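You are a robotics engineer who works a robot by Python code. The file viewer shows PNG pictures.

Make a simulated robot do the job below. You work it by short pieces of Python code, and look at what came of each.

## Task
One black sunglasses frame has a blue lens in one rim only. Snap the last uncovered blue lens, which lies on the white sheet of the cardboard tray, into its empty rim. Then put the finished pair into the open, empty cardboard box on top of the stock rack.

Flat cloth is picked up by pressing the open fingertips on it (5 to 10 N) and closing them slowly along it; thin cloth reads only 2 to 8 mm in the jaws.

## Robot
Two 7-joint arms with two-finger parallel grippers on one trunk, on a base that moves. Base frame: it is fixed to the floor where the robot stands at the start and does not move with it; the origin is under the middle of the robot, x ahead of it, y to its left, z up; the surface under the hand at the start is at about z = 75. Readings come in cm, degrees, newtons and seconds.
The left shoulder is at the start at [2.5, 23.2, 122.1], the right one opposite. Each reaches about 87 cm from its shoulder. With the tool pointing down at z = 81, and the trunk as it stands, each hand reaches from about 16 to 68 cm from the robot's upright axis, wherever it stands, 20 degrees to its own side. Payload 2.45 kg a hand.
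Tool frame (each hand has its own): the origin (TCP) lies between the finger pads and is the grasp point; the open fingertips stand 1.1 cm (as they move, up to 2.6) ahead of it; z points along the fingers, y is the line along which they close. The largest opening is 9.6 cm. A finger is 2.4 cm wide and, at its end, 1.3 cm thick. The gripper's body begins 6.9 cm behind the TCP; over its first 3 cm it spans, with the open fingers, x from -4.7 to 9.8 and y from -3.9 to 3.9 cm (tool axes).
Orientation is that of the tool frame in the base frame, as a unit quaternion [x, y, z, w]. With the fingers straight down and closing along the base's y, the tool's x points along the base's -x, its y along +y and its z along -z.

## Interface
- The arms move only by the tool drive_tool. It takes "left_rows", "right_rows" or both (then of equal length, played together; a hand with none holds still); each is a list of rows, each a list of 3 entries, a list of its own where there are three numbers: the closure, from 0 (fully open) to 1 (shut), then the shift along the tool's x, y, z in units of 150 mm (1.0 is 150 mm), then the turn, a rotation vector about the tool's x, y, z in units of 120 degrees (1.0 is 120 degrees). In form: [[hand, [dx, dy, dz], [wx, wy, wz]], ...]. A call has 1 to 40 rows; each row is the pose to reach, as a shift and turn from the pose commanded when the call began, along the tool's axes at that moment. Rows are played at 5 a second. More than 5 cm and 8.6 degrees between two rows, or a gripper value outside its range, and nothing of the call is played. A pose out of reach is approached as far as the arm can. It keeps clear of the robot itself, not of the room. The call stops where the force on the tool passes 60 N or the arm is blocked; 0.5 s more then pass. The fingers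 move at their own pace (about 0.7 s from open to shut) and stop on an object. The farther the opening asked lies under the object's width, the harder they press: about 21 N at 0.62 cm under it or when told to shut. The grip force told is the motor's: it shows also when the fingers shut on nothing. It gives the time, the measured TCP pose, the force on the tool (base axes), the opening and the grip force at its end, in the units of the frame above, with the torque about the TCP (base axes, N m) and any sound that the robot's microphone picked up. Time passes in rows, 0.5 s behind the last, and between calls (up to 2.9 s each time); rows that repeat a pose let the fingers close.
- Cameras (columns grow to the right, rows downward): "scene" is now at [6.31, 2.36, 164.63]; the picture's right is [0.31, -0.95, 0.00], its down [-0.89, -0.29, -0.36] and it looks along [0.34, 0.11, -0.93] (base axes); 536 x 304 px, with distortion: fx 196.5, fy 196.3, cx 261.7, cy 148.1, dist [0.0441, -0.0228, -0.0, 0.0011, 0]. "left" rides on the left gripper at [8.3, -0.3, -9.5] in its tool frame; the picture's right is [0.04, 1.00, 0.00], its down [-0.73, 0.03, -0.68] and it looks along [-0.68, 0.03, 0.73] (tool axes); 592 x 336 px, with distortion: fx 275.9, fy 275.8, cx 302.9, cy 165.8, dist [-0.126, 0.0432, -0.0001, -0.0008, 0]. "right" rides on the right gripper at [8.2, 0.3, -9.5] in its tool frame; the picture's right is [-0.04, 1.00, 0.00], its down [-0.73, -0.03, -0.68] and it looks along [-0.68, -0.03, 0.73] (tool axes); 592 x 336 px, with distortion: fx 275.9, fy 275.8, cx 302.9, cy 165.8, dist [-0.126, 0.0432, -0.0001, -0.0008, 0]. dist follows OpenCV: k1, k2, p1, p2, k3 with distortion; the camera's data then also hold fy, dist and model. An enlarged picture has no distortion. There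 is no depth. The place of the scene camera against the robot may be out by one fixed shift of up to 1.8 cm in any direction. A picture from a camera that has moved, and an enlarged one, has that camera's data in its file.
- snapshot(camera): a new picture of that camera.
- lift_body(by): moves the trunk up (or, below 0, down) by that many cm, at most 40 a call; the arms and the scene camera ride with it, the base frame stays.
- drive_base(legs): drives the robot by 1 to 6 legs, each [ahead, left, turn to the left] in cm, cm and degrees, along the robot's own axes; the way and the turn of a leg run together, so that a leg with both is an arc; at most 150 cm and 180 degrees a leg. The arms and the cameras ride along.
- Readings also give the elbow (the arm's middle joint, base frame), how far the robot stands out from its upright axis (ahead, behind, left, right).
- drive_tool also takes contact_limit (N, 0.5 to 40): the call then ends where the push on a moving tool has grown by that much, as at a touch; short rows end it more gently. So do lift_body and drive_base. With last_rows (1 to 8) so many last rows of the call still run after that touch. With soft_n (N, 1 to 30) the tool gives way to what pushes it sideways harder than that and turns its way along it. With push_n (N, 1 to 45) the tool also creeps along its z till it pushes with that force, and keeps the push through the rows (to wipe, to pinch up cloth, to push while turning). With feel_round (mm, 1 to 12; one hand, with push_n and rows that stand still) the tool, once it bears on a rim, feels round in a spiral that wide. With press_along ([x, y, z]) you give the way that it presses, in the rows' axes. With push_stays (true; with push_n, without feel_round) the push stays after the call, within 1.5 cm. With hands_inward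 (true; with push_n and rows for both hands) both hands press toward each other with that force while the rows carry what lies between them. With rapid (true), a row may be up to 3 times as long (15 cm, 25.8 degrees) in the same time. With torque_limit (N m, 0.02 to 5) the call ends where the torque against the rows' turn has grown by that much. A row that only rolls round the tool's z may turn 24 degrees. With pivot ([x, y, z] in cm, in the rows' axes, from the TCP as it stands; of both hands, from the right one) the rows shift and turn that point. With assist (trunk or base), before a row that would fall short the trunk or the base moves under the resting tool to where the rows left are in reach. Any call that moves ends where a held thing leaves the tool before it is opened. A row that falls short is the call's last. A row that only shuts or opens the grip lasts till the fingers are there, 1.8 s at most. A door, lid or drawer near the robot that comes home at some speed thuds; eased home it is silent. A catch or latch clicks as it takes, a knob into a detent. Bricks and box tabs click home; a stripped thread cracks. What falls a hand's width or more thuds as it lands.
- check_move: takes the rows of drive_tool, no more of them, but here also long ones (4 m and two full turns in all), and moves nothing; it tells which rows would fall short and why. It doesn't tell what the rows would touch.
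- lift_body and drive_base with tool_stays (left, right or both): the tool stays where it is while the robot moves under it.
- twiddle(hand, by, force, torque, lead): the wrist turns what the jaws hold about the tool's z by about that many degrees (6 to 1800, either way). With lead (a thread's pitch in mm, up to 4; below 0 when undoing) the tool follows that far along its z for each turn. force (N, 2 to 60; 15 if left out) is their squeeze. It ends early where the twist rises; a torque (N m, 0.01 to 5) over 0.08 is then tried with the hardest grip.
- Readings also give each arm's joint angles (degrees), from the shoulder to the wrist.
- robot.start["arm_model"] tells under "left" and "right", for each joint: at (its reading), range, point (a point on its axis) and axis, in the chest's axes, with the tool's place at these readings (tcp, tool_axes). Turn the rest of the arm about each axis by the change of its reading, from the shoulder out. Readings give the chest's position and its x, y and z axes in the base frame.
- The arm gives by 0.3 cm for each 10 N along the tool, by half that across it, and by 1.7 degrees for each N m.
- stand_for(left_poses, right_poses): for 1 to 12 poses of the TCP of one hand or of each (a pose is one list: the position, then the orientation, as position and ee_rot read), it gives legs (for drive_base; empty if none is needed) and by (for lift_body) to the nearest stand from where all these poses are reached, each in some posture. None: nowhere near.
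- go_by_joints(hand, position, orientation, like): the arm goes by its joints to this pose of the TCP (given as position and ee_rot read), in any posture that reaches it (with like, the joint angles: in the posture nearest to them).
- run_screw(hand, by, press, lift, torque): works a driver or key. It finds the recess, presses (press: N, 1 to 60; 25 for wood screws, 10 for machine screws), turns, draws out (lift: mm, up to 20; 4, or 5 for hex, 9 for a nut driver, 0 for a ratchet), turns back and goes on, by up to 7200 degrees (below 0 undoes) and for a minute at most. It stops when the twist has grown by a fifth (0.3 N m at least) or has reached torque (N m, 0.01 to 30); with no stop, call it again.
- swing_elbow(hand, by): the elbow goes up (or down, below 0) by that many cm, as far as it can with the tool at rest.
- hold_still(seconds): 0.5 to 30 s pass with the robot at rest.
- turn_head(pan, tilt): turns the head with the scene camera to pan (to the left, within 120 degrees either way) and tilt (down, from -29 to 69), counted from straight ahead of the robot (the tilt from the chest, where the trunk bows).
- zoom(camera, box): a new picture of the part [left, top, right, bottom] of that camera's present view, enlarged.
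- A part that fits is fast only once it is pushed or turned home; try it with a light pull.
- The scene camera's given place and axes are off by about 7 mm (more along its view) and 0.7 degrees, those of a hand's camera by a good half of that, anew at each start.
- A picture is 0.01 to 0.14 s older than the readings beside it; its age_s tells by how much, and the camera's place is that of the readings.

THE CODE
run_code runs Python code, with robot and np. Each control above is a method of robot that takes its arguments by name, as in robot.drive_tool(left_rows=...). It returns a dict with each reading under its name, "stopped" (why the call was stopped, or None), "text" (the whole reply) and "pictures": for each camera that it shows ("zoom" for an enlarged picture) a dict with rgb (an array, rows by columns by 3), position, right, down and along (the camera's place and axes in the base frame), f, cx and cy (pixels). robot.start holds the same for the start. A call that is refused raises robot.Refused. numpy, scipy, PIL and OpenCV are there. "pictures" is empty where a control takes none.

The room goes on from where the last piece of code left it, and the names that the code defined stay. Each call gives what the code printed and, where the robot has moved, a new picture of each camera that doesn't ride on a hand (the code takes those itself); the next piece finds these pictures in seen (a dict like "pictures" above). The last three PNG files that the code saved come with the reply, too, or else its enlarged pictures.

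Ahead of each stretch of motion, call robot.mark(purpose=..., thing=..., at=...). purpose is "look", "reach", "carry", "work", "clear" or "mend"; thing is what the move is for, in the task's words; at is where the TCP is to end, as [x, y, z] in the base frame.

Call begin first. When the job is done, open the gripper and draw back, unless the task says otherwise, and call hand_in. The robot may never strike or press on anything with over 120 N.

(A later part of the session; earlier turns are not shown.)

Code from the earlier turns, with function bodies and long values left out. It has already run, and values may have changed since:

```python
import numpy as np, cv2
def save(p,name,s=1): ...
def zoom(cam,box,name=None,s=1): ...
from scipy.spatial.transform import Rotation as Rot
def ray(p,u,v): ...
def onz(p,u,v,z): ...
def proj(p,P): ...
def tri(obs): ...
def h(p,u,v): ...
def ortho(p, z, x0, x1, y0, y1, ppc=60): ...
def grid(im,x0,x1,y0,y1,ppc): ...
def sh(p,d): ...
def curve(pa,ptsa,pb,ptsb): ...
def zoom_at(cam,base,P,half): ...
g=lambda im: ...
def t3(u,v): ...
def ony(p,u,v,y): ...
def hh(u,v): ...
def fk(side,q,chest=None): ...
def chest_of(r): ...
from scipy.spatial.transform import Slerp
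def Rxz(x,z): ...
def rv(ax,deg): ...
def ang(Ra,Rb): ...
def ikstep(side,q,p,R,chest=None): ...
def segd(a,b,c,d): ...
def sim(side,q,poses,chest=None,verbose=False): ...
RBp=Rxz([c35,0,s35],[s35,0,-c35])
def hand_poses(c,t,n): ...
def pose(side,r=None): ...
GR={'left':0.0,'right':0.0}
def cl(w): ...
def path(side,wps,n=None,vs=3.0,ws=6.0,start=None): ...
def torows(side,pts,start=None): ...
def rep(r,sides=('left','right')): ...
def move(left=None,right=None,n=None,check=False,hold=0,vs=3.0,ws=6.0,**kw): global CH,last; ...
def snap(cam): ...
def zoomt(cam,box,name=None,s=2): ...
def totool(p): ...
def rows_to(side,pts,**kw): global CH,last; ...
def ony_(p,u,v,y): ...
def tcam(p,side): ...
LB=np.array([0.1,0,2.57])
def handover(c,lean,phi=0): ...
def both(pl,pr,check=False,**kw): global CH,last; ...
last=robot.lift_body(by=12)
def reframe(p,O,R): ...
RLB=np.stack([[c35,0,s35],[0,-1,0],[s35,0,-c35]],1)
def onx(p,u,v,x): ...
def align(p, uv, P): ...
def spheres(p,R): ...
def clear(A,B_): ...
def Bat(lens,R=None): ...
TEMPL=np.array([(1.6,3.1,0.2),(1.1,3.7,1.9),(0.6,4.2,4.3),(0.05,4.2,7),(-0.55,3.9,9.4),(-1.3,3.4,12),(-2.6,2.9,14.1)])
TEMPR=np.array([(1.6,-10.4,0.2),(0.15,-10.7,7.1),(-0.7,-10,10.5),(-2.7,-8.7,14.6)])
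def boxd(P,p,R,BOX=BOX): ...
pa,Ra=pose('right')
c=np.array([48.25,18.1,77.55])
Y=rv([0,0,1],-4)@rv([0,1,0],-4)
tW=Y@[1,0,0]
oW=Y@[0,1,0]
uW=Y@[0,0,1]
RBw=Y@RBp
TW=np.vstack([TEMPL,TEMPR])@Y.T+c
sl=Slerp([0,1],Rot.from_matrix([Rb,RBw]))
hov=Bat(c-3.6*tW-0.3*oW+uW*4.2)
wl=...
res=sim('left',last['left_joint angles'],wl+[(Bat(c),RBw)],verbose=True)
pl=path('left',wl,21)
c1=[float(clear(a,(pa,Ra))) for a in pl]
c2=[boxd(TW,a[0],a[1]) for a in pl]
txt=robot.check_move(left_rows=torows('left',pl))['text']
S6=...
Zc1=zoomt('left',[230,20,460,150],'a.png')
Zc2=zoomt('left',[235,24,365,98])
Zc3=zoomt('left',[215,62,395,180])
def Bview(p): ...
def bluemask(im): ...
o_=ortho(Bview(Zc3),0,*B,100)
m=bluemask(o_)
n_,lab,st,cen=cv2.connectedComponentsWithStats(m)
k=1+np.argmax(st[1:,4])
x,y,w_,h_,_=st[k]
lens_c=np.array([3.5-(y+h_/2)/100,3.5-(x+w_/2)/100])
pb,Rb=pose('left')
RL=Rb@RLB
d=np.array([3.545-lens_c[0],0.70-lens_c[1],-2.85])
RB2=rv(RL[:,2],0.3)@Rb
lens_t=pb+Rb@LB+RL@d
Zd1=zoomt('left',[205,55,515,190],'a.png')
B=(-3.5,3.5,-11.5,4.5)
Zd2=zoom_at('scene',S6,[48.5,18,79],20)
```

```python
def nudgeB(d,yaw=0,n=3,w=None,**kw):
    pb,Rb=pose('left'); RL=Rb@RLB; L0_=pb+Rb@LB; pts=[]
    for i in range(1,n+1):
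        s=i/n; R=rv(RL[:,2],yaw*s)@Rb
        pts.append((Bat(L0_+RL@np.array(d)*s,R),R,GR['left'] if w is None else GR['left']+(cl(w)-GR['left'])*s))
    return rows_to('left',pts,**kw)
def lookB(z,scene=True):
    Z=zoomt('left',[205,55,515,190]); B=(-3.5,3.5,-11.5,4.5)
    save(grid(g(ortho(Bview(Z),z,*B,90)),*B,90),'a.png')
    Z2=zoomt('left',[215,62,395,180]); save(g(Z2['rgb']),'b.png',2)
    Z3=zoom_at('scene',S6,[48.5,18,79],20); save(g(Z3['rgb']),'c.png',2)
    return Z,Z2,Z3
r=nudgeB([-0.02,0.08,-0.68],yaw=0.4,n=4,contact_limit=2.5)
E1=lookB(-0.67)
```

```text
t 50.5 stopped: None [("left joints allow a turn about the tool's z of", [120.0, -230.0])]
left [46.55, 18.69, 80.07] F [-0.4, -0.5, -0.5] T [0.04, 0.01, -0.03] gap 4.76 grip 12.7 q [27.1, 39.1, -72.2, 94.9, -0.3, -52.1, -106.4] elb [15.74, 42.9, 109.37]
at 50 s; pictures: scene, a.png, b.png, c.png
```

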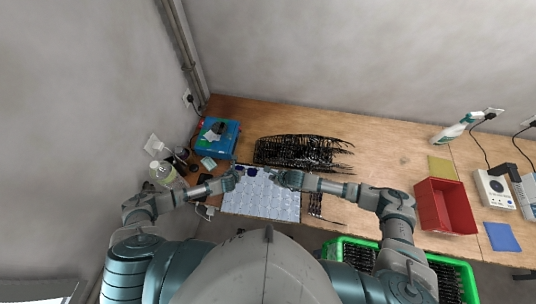

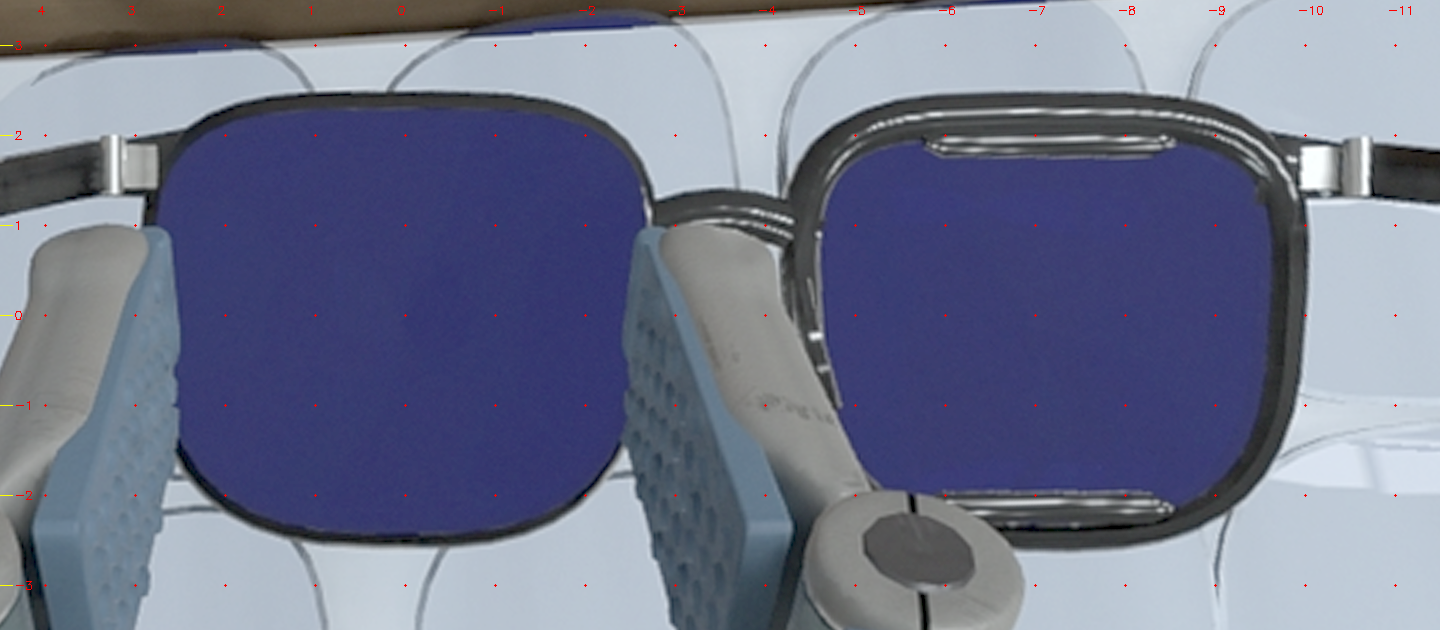

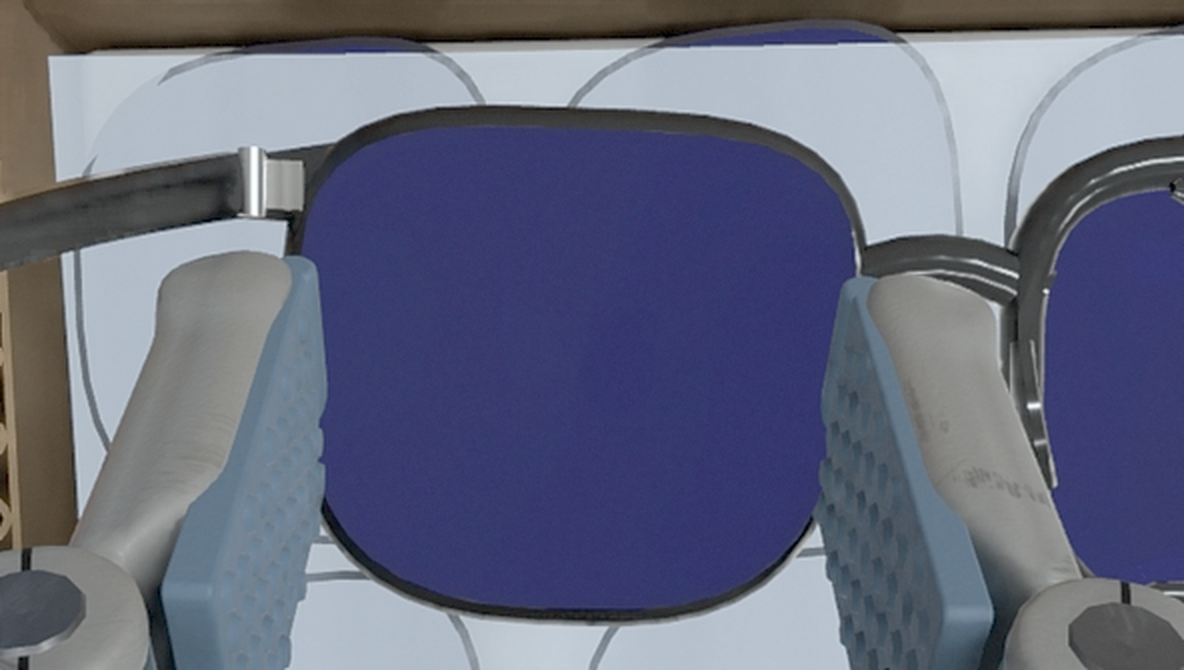

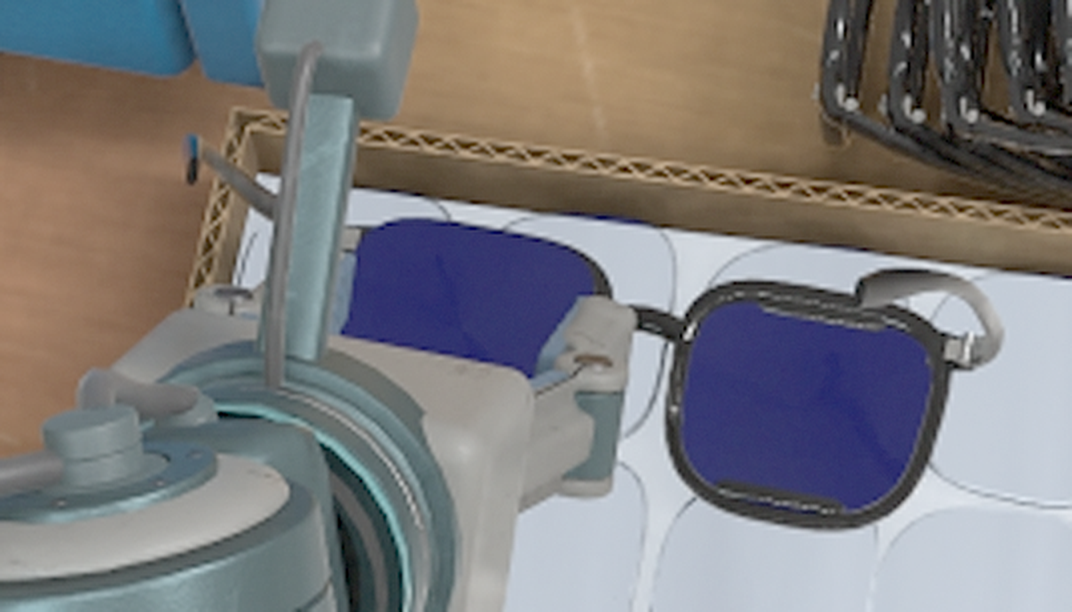

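```python
pb,Rb=pose('left'); RL=Rb@RLB; PBplace=(pb,Rb)
q=pb+RL@[0,0.03,0]
pts=[(q,Rb,cl(4.7)),(q,Rb,cl(5.05)),(q,Rb,cl(5.4)),(q,Rb,cl(5.4)),(q+RL@[0,0,0.15],Rb,cl(5.7)),(q+RL@[0,0,0.6],Rb,cl(5.7)),(q+RL@[0,0,1.0],Rb,cl(5.7))]
r=rows_to('left',pts)
E2=lookB(-1.67)
```

```text
t 52.6 stopped: None [("left joints allow a turn about the tool's z of", [120.0, -230.0])]
left [46.37, 18.75, 81.12] F [0.3, 0.0, 0.0] T [0.01, 0.01, 0.02] gap 5.69 grip 0.2 q [27.6, 40.2, -72.1, 97.0, 1.1, -53.2, -106.9] elb [15.75, 43.18, 109.46]
at 53 s; pictures: scene, a.png, b.png, c.png
```

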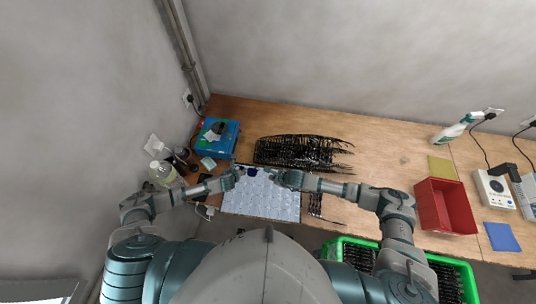

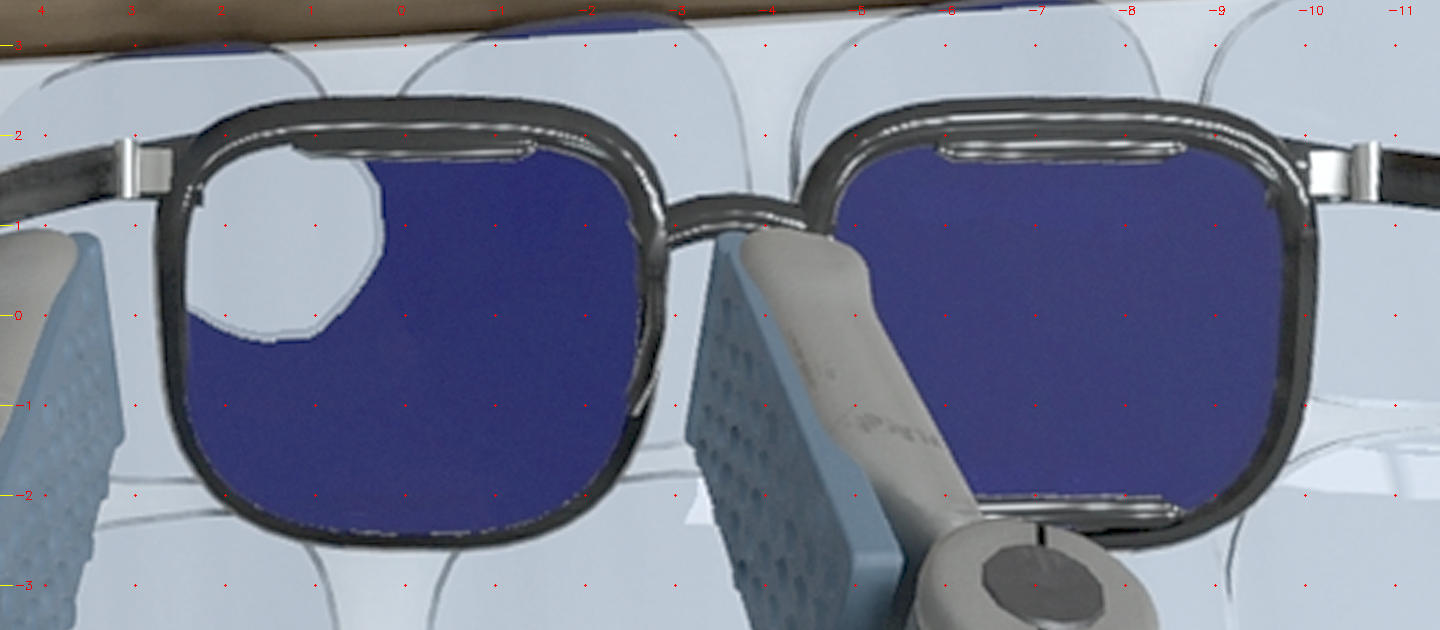

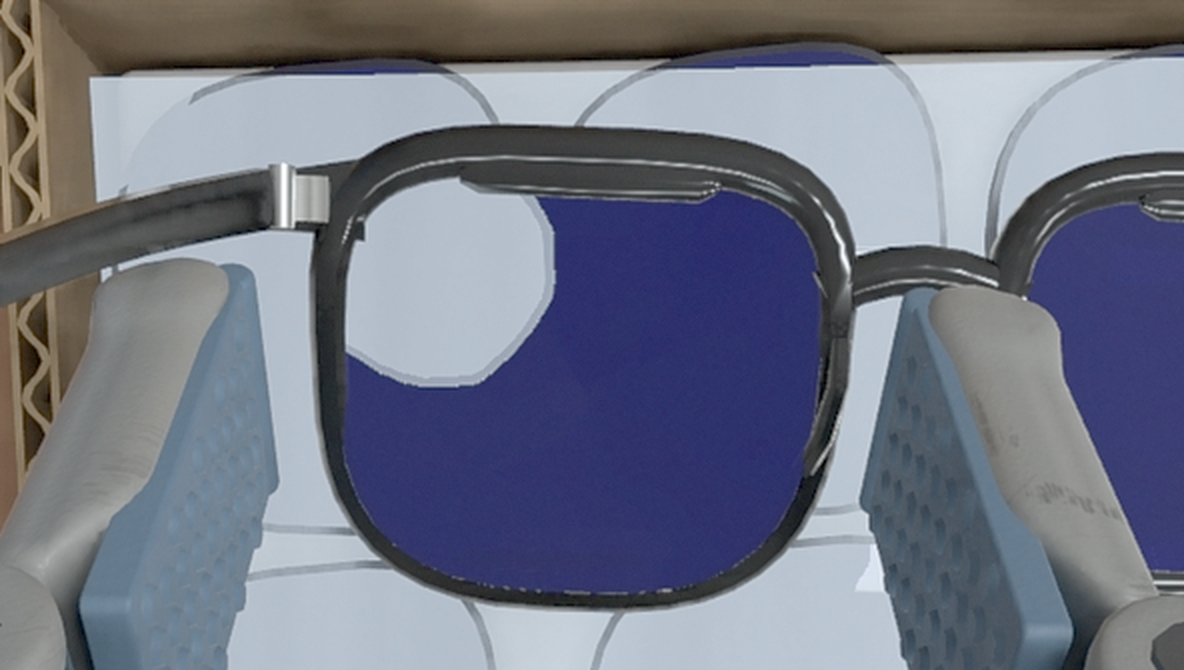

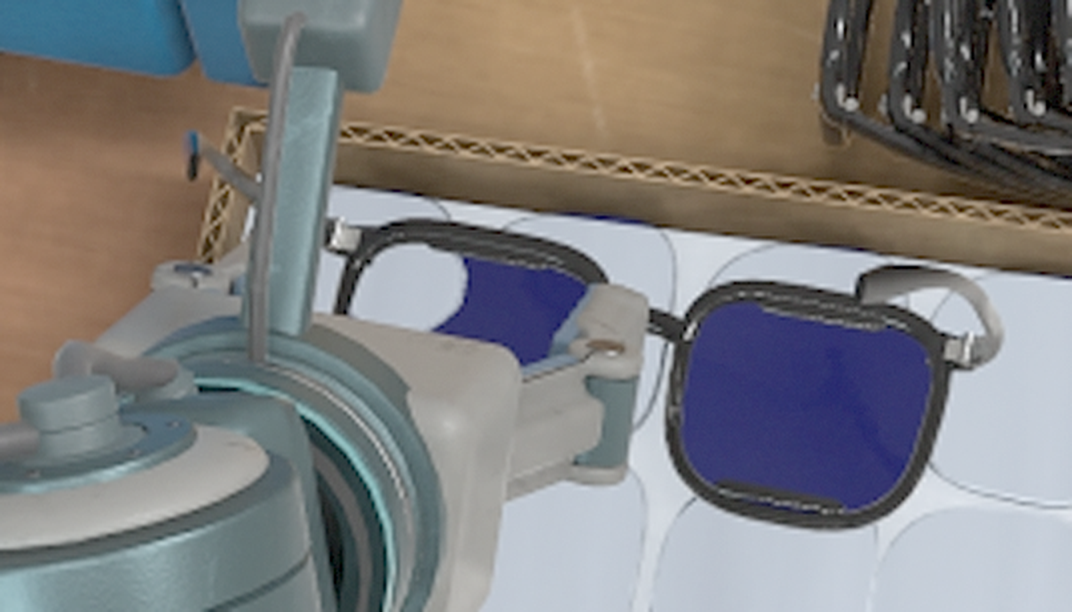

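```python
Ze1=zoomt('left',[240,75,320,125]); save(g(Ze1['rgb']),'a.png',2)
Ze2=zoomt('left',[300,85,380,135]); save(g(Ze2['rgb']),'b.png',2)
Ze3=zoomt('left',[250,125,360,180]); save(g(Ze3['rgb']),'c.png',2)
```

```text
at 53 s; pictures: a.png, b.png, c.png
```

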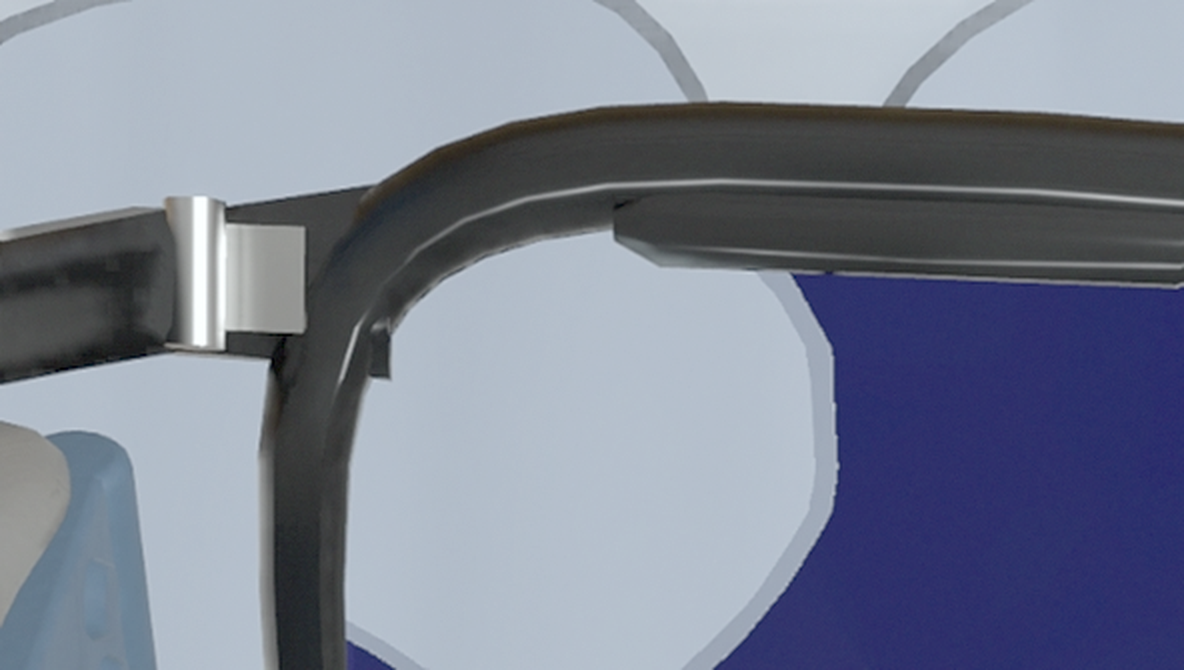

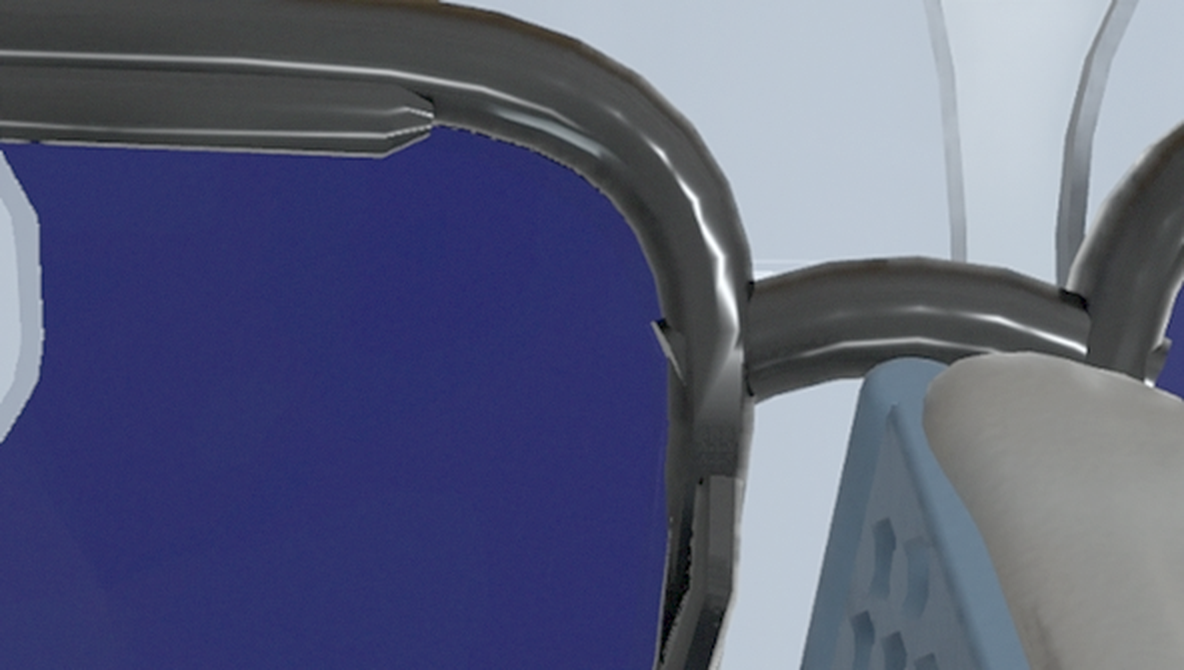

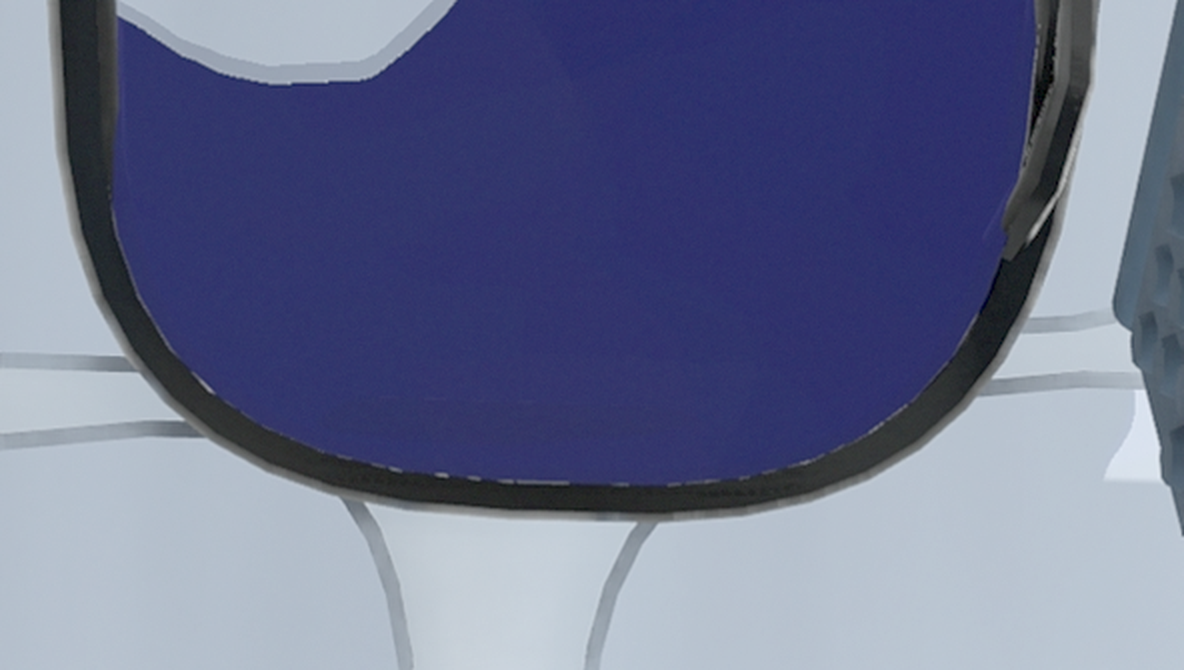

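```python
pb,Rb=pose('left'); RL=Rb@RLB
tg=pb+RL@[0.05,-0.08,-0.85]
robot.mark(purpose='work',thing='blue lens, snap into the empty rim',at=(tg+RL@[0,0,-0.6]).tolist())
pts=[(pb+(tg-pb)*s,Rb,cl(w)) for s,w in ((0,4.0),(0.15,2.0),(0.45,0),(0.8,0),(1,0))]
r=rows_to('left',pts)
pb,Rb=pose('left'); dn=Rb.T@np.array([0.04,0,-1.]); dn/=np.linalg.norm(dn)
r=rows_to('left',[(pb,Rb,1.0)]*5,push_n=20,press_along=dn.tolist())
print(r['text'][-600:])
E3=lookB(-0.3)
```

```text
t 54.2 stopped: None [("left joints allow a turn about the tool's z of", [120.0, -230.0])]
left [46.61, 18.54, 80.35] F [-0.1, 0.2, 0.7] T [0.03, 0.02, -0.01] gap 0.03 grip 17.2 q [27.1, 39.4, -72.2, 95.2, -0.3, -52.0, -106.2] elb [15.76, 42.73, 109.2]
t 55.5 stopped: None [('left_mean force', [-1.61, 1.91, 15.42]), ('right_mean force', [0.06, -0.09, -0.05]), ("left joints allow a turn about the tool's z of", [130.0, -230.0])]
left [46.65, 18.59, 80.07] F [-1.6, 1.7, 20.1] T [0.02, -0.08, -0.05] gap 0.03 grip 15.4 q [26.9, 38.9, -72.1, 94.0, -1.3, -51.0, -105.7] elb [15.41, 42.57, 109.1]
0.268, -0.072]
right_wrist_force: [-0.6, -0.9, -0.4]
right_mean force: [0.06, -0.09, -0.05]
right_torque: [0.01, 0.0, -0.02]
right_finger_gap: 0.0
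right_grasp_force: 16.8
right_joint angles: [52.8, 30.5, -94.9, 101.1, -144.2, 45.7, 7.3]
right_elbow: [26.49, -38.01, 115.36]
left joints allow a turn about the tool's z of: [130.0, -230.0]
trunk travel left (down, up): [-50.9, 5.8]
robot x, y, heading: [0.26, -0.06, 0.1]
stands out: [49.2, 27.6, 50.2, 44.5]
chest position: [0.18, 0.06, 134.12]
chest axes: [[1.0, 0.0, -0.0024], [0.0, 1.0, -0.0002], [0.0024, 0.0002, 1.0]]
head pan, tilt: [7.9, 59.9]
at 56 s; pictures: scene, a.png, b.png, c.png
```

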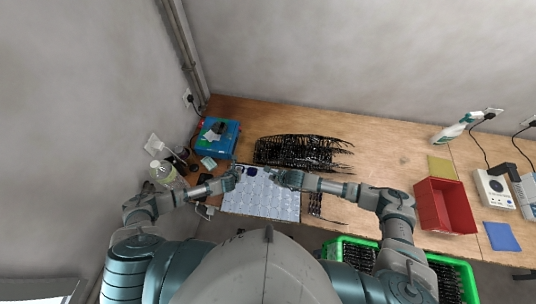

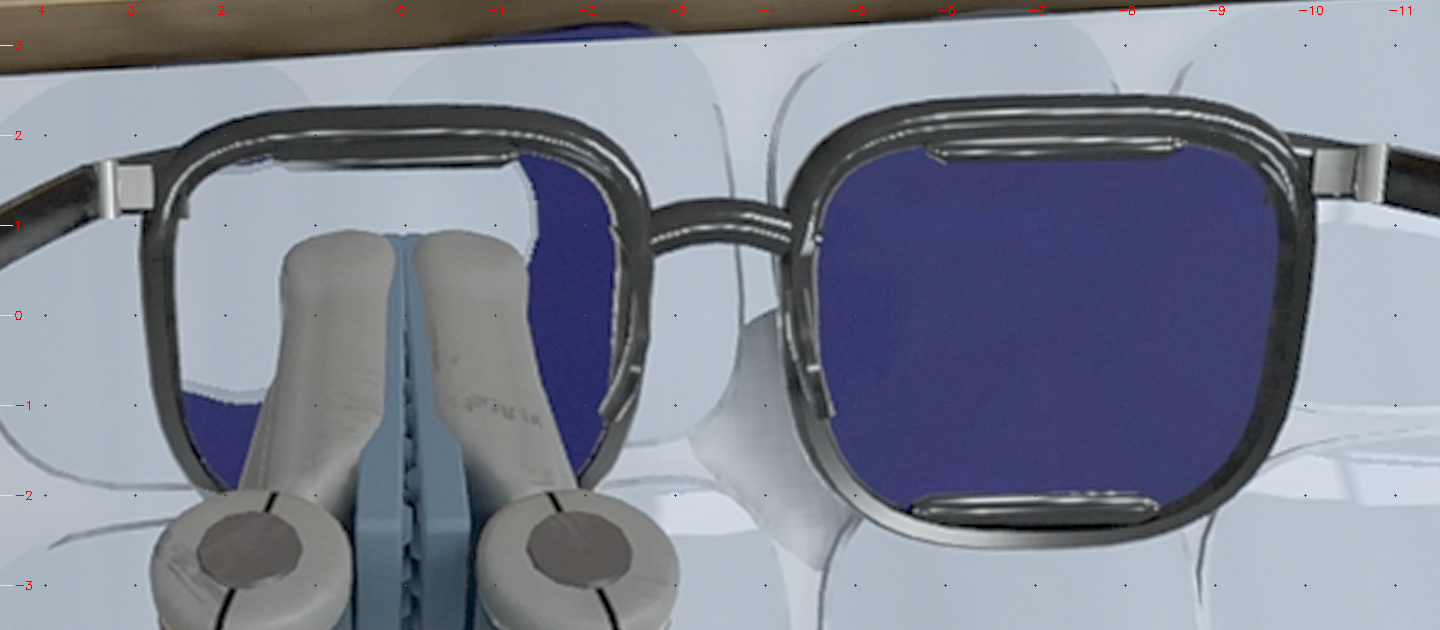

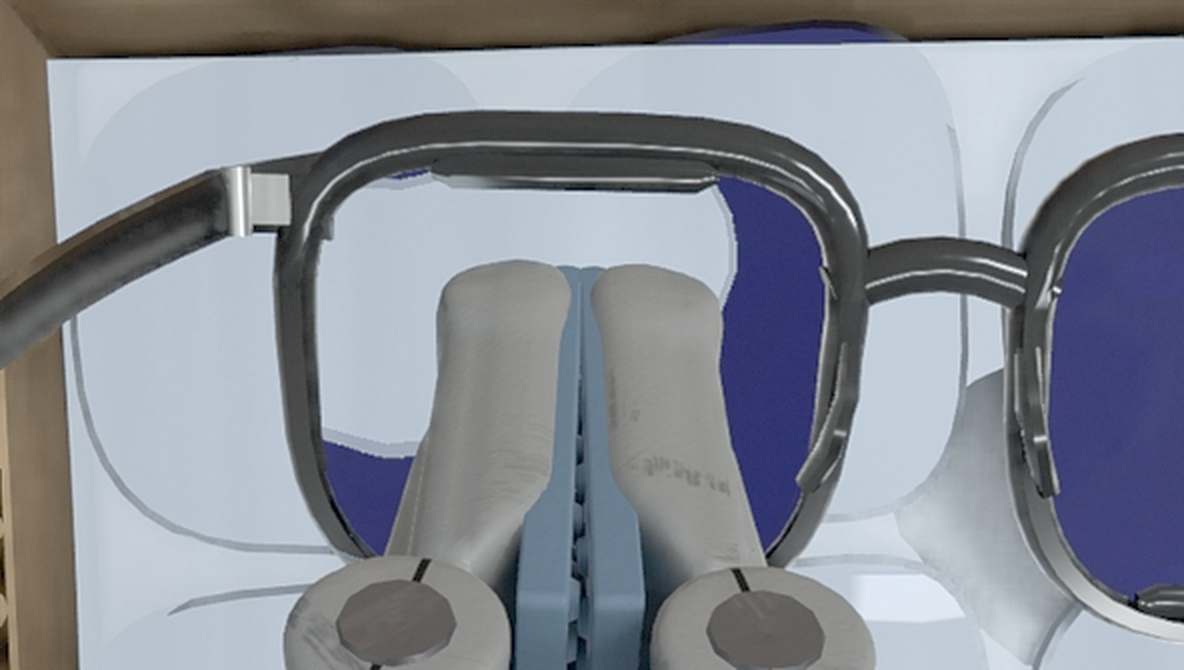

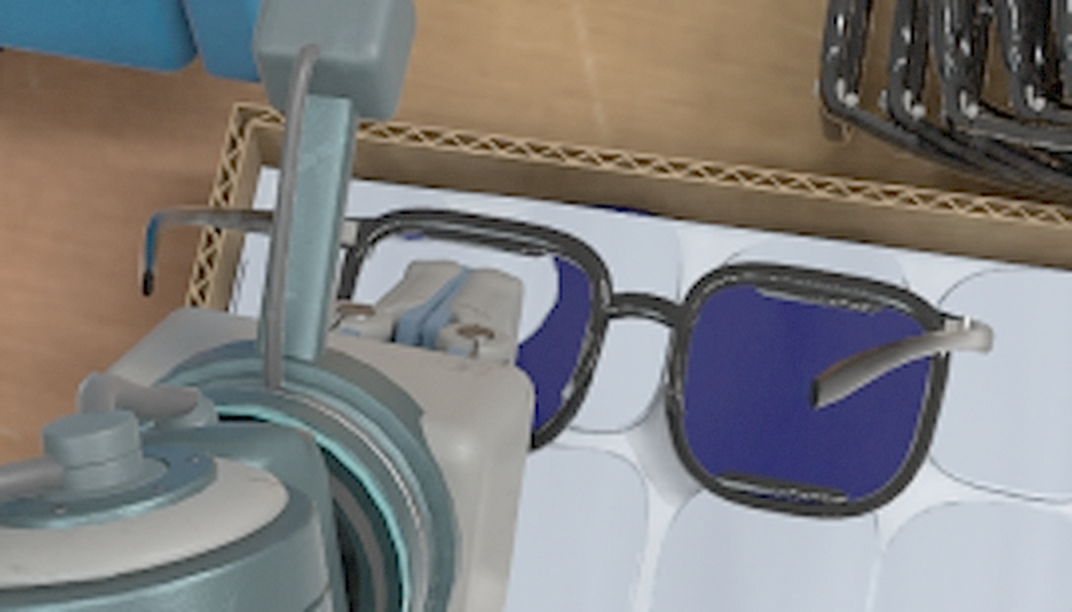

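```python
print(r['text'])
Ze1=zoomt('left',[250,75,320,115]); save(g(Ze1['rgb']),'a.png',2)
Ze2=zoomt('left',[310,85,370,165]); save(g(Ze2['rgb']),'b.png',2)
Ze3=zoomt('left',[245,125,295,165]); save(g(Ze3['rgb']),'c.png',2)
```

```text
t: 55.5
left_position: [46.65, 18.59, 80.07]
left_ee_rot: [0.939, -0.029, 0.342, 0.012]
left_wrist_force: [-1.6, 1.7, 20.1]
left_mean force: [-1.61, 1.91, 15.42]
left_torque: [0.02, -0.08, -0.05]
left_finger_gap: 0.03
left_grasp_force: 15.4
left_joint angles: [26.9, 38.9, -72.1, 94.0, -1.3, -51.0, -105.7]
left_elbow: [15.41, 42.57, 109.1]
right_position: [42.11, -0.13, 87.24]
right_ee_rot: [0.743, 0.609, 0.268, -0.072]
right_wrist_force: [-0.6, -0.9, -0.4]
right_mean force: [0.06, -0.09, -0.05]
right_torque: [0.01, 0.0, -0.02]
right_finger_gap: 0.0
right_grasp_force: 16.8
right_joint angles: [52.8, 30.5, -94.9, 101.1, -144.2, 45.7, 7.3]
right_elbow: [26.49, -38.01, 115.36]
left joints allow a turn about the tool's z of: [130.0, -230.0]
trunk travel left (down, up): [-50.9, 5.8]
robot x, y, heading: [0.26, -0.06, 0.1]
stands out: [49.2, 27.6, 50.2, 44.5]
chest position: [0.18, 0.06, 134.12]
chest axes: [[1.0, 0.0, -0.0024], [0.0, 1.0, -0.0002], [0.0024, 0.0002, 1.0]]
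head pan, tilt: [7.9, 59.9]
at 56 s; pictures: a.png, b.png, c.png
```

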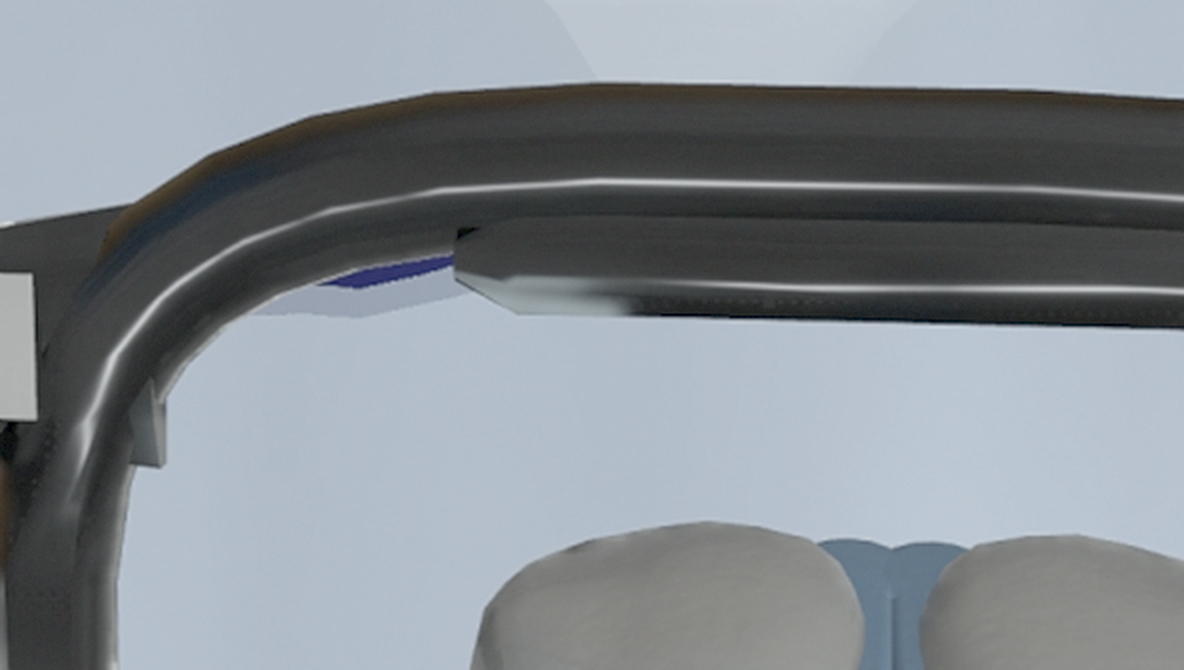

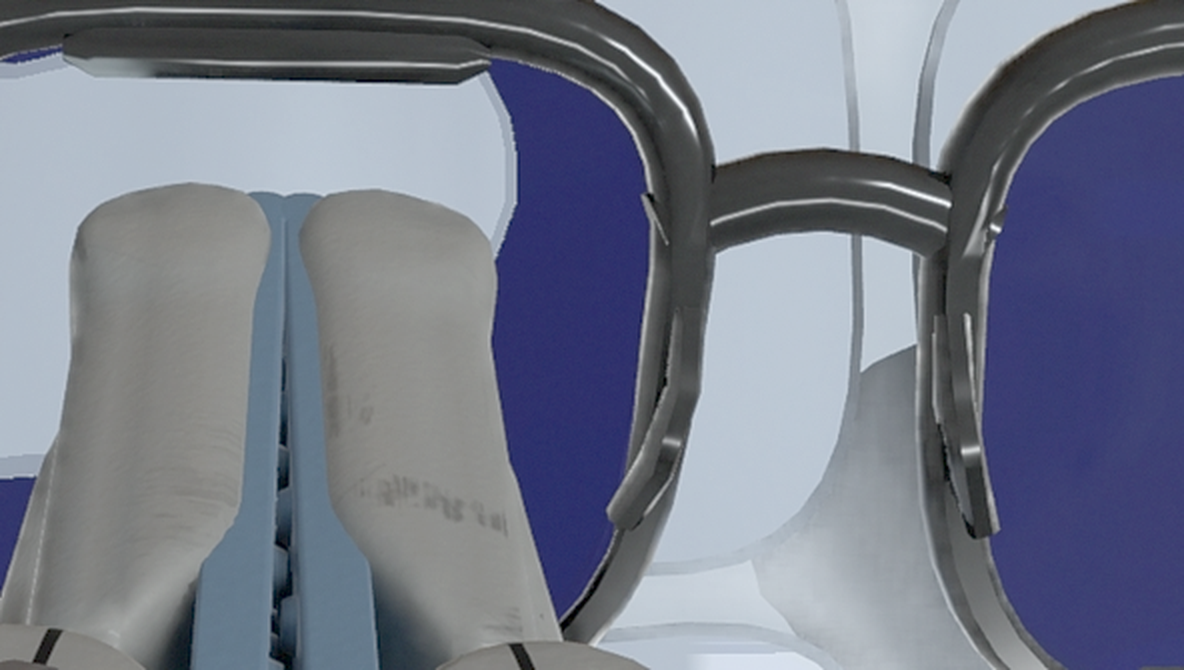

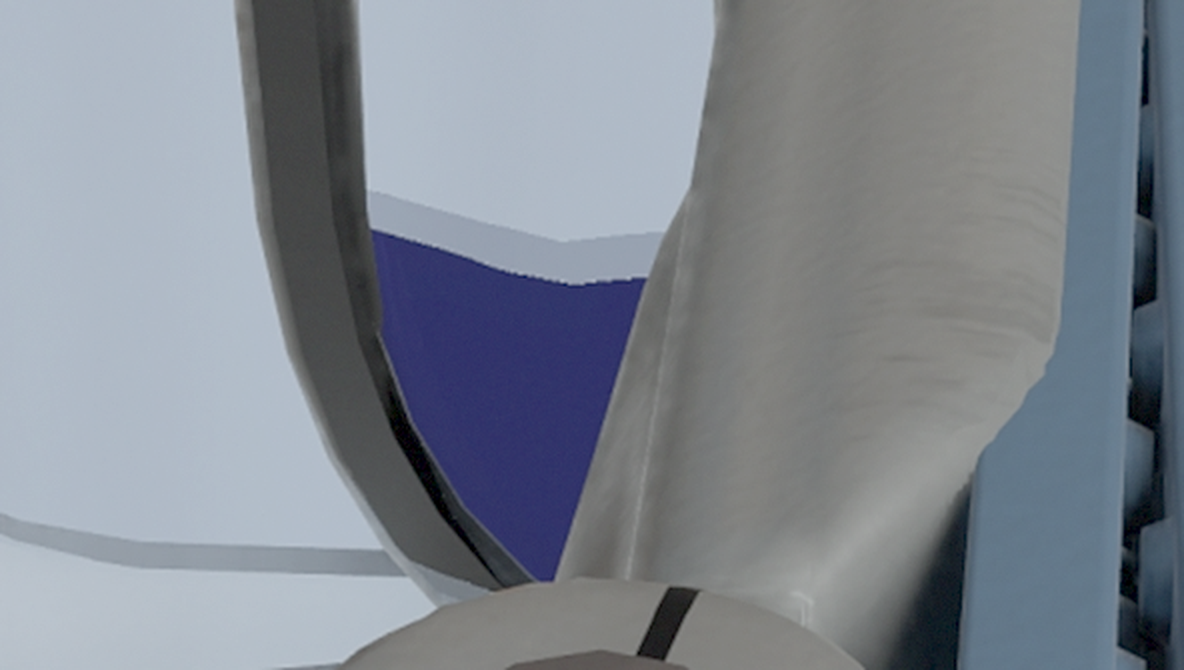

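```python
pb,Rb=pose('left'); RL=Rb@RLB
robot.mark(purpose='clear',thing='blue lens',at=(pb+[0,0,1.5]).tolist())
pts=[(pb+RL@[-0.1*i/6,0,z],Rb,cl(w)) for i,(z,w) in enumerate(((0.3,0),(0.7,0),(1.2,0),(1.7,1.5),(2.0,4),(2.0,6.2)))]
r=rows_to('left',pts)
E4=lookB(-2.0)
```

```text
t 57.1 stopped: None [("left joints allow a turn about the tool's z of", [120.0, -240.0])]
left [46.39, 18.7, 81.12] F [-1.1, -0.4, 0.0] T [-0.03, 0.01, 0.01] gap 6.22 grip 0.0 q [27.6, 40.2, -72.2, 97.2, 0.9, -53.4, -106.8] elb [15.67, 43.21, 109.67]
at 57 s; pictures: scene, a.png, b.png, c.png
```

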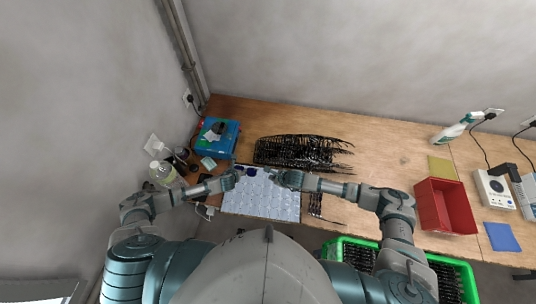

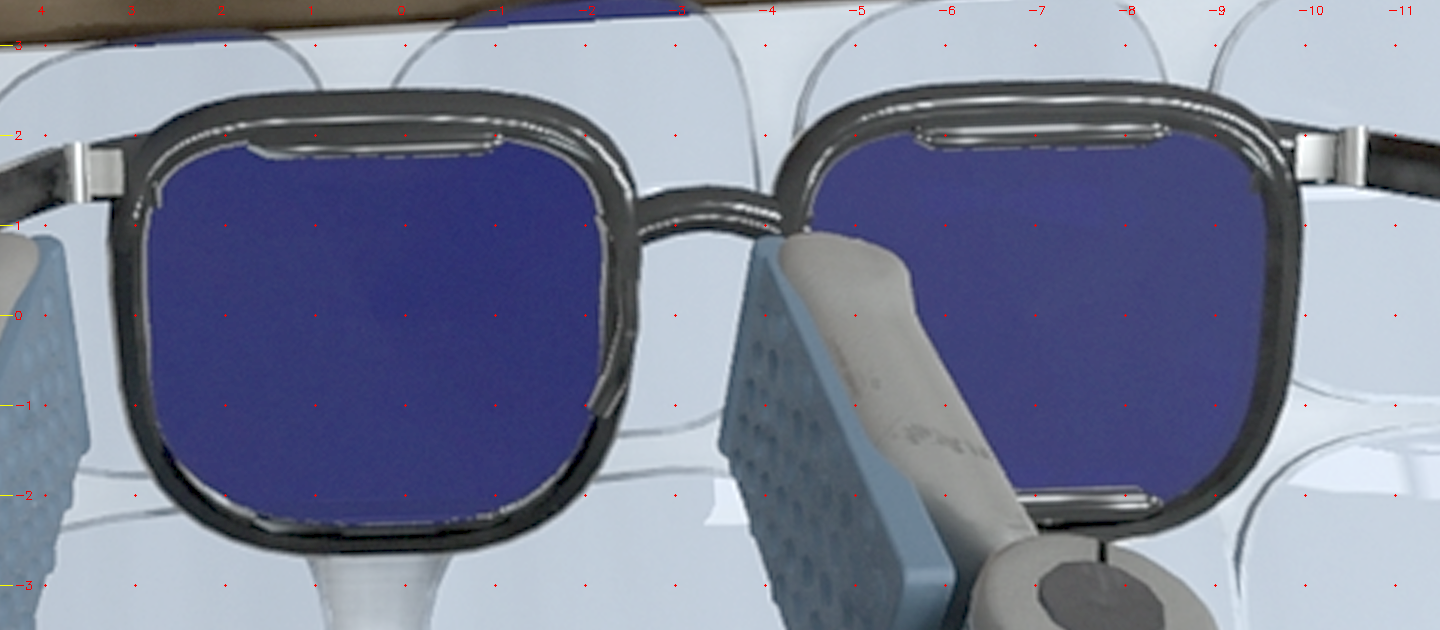

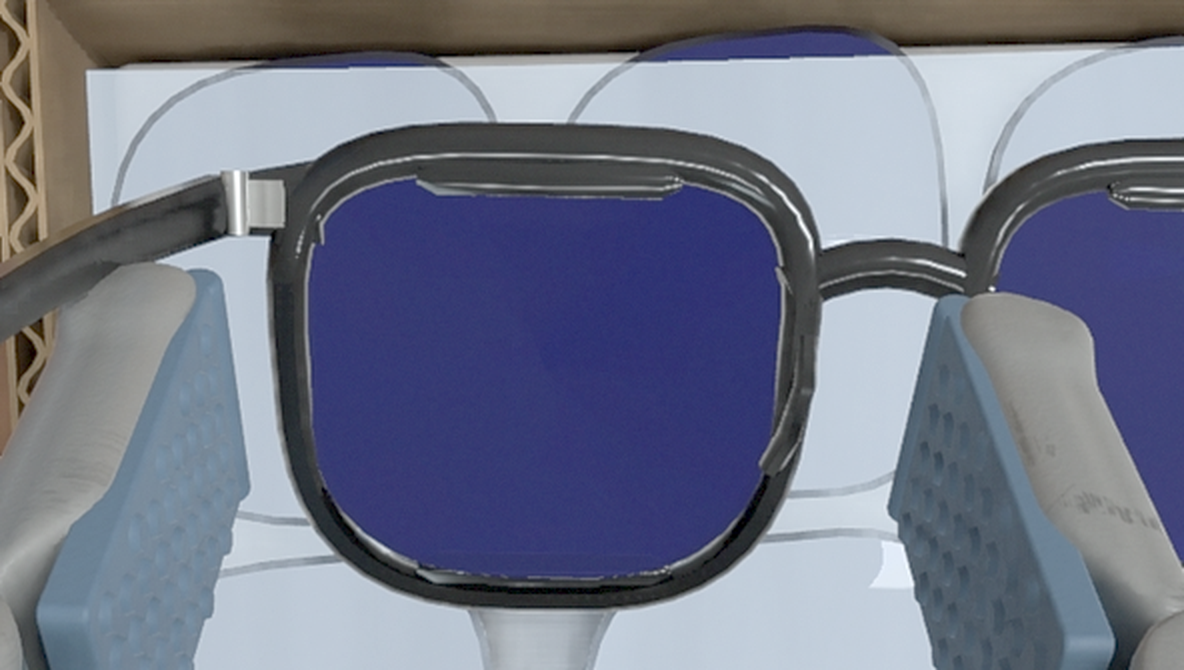

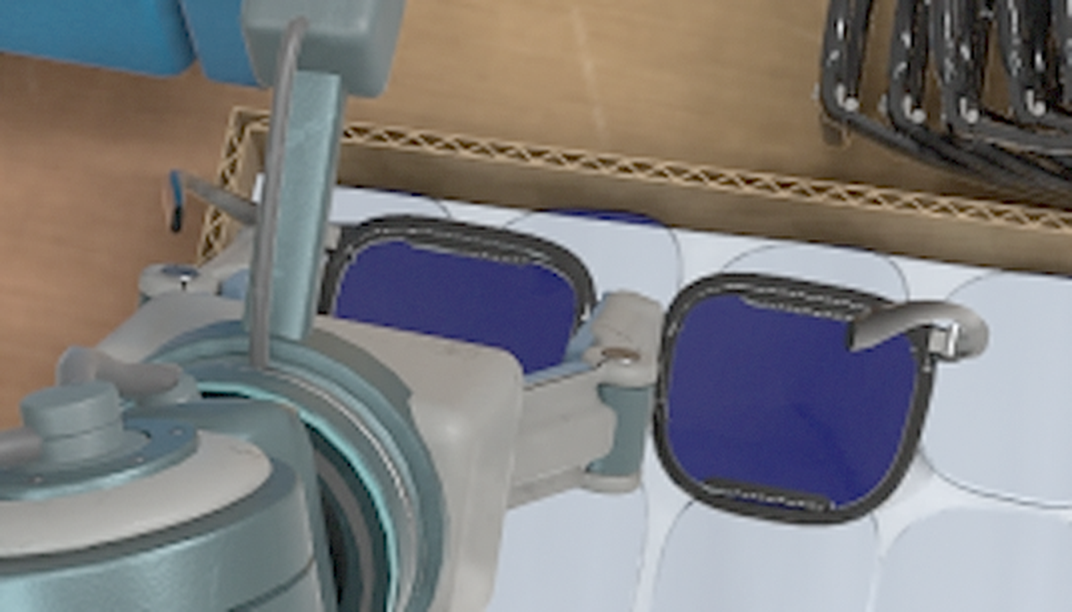

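```python
Zf1=zoomt('left',[255,140,345,180]); save(g(Zf1['rgb']),'a.png',2)
im=cv2.GaussianBlur(Zf1['rgb'][...,2].astype(np.float32),(0,0),1.0); m=np.median(im[100:200,200:400])
save(np.clip((im-m)*12+128,0,255).astype(np.uint8),'b.png',2)
L7=snap('left'); save(L7,'c.png',2)
```

```text
at 57 s; pictures: a.png, b.png, c.png
```

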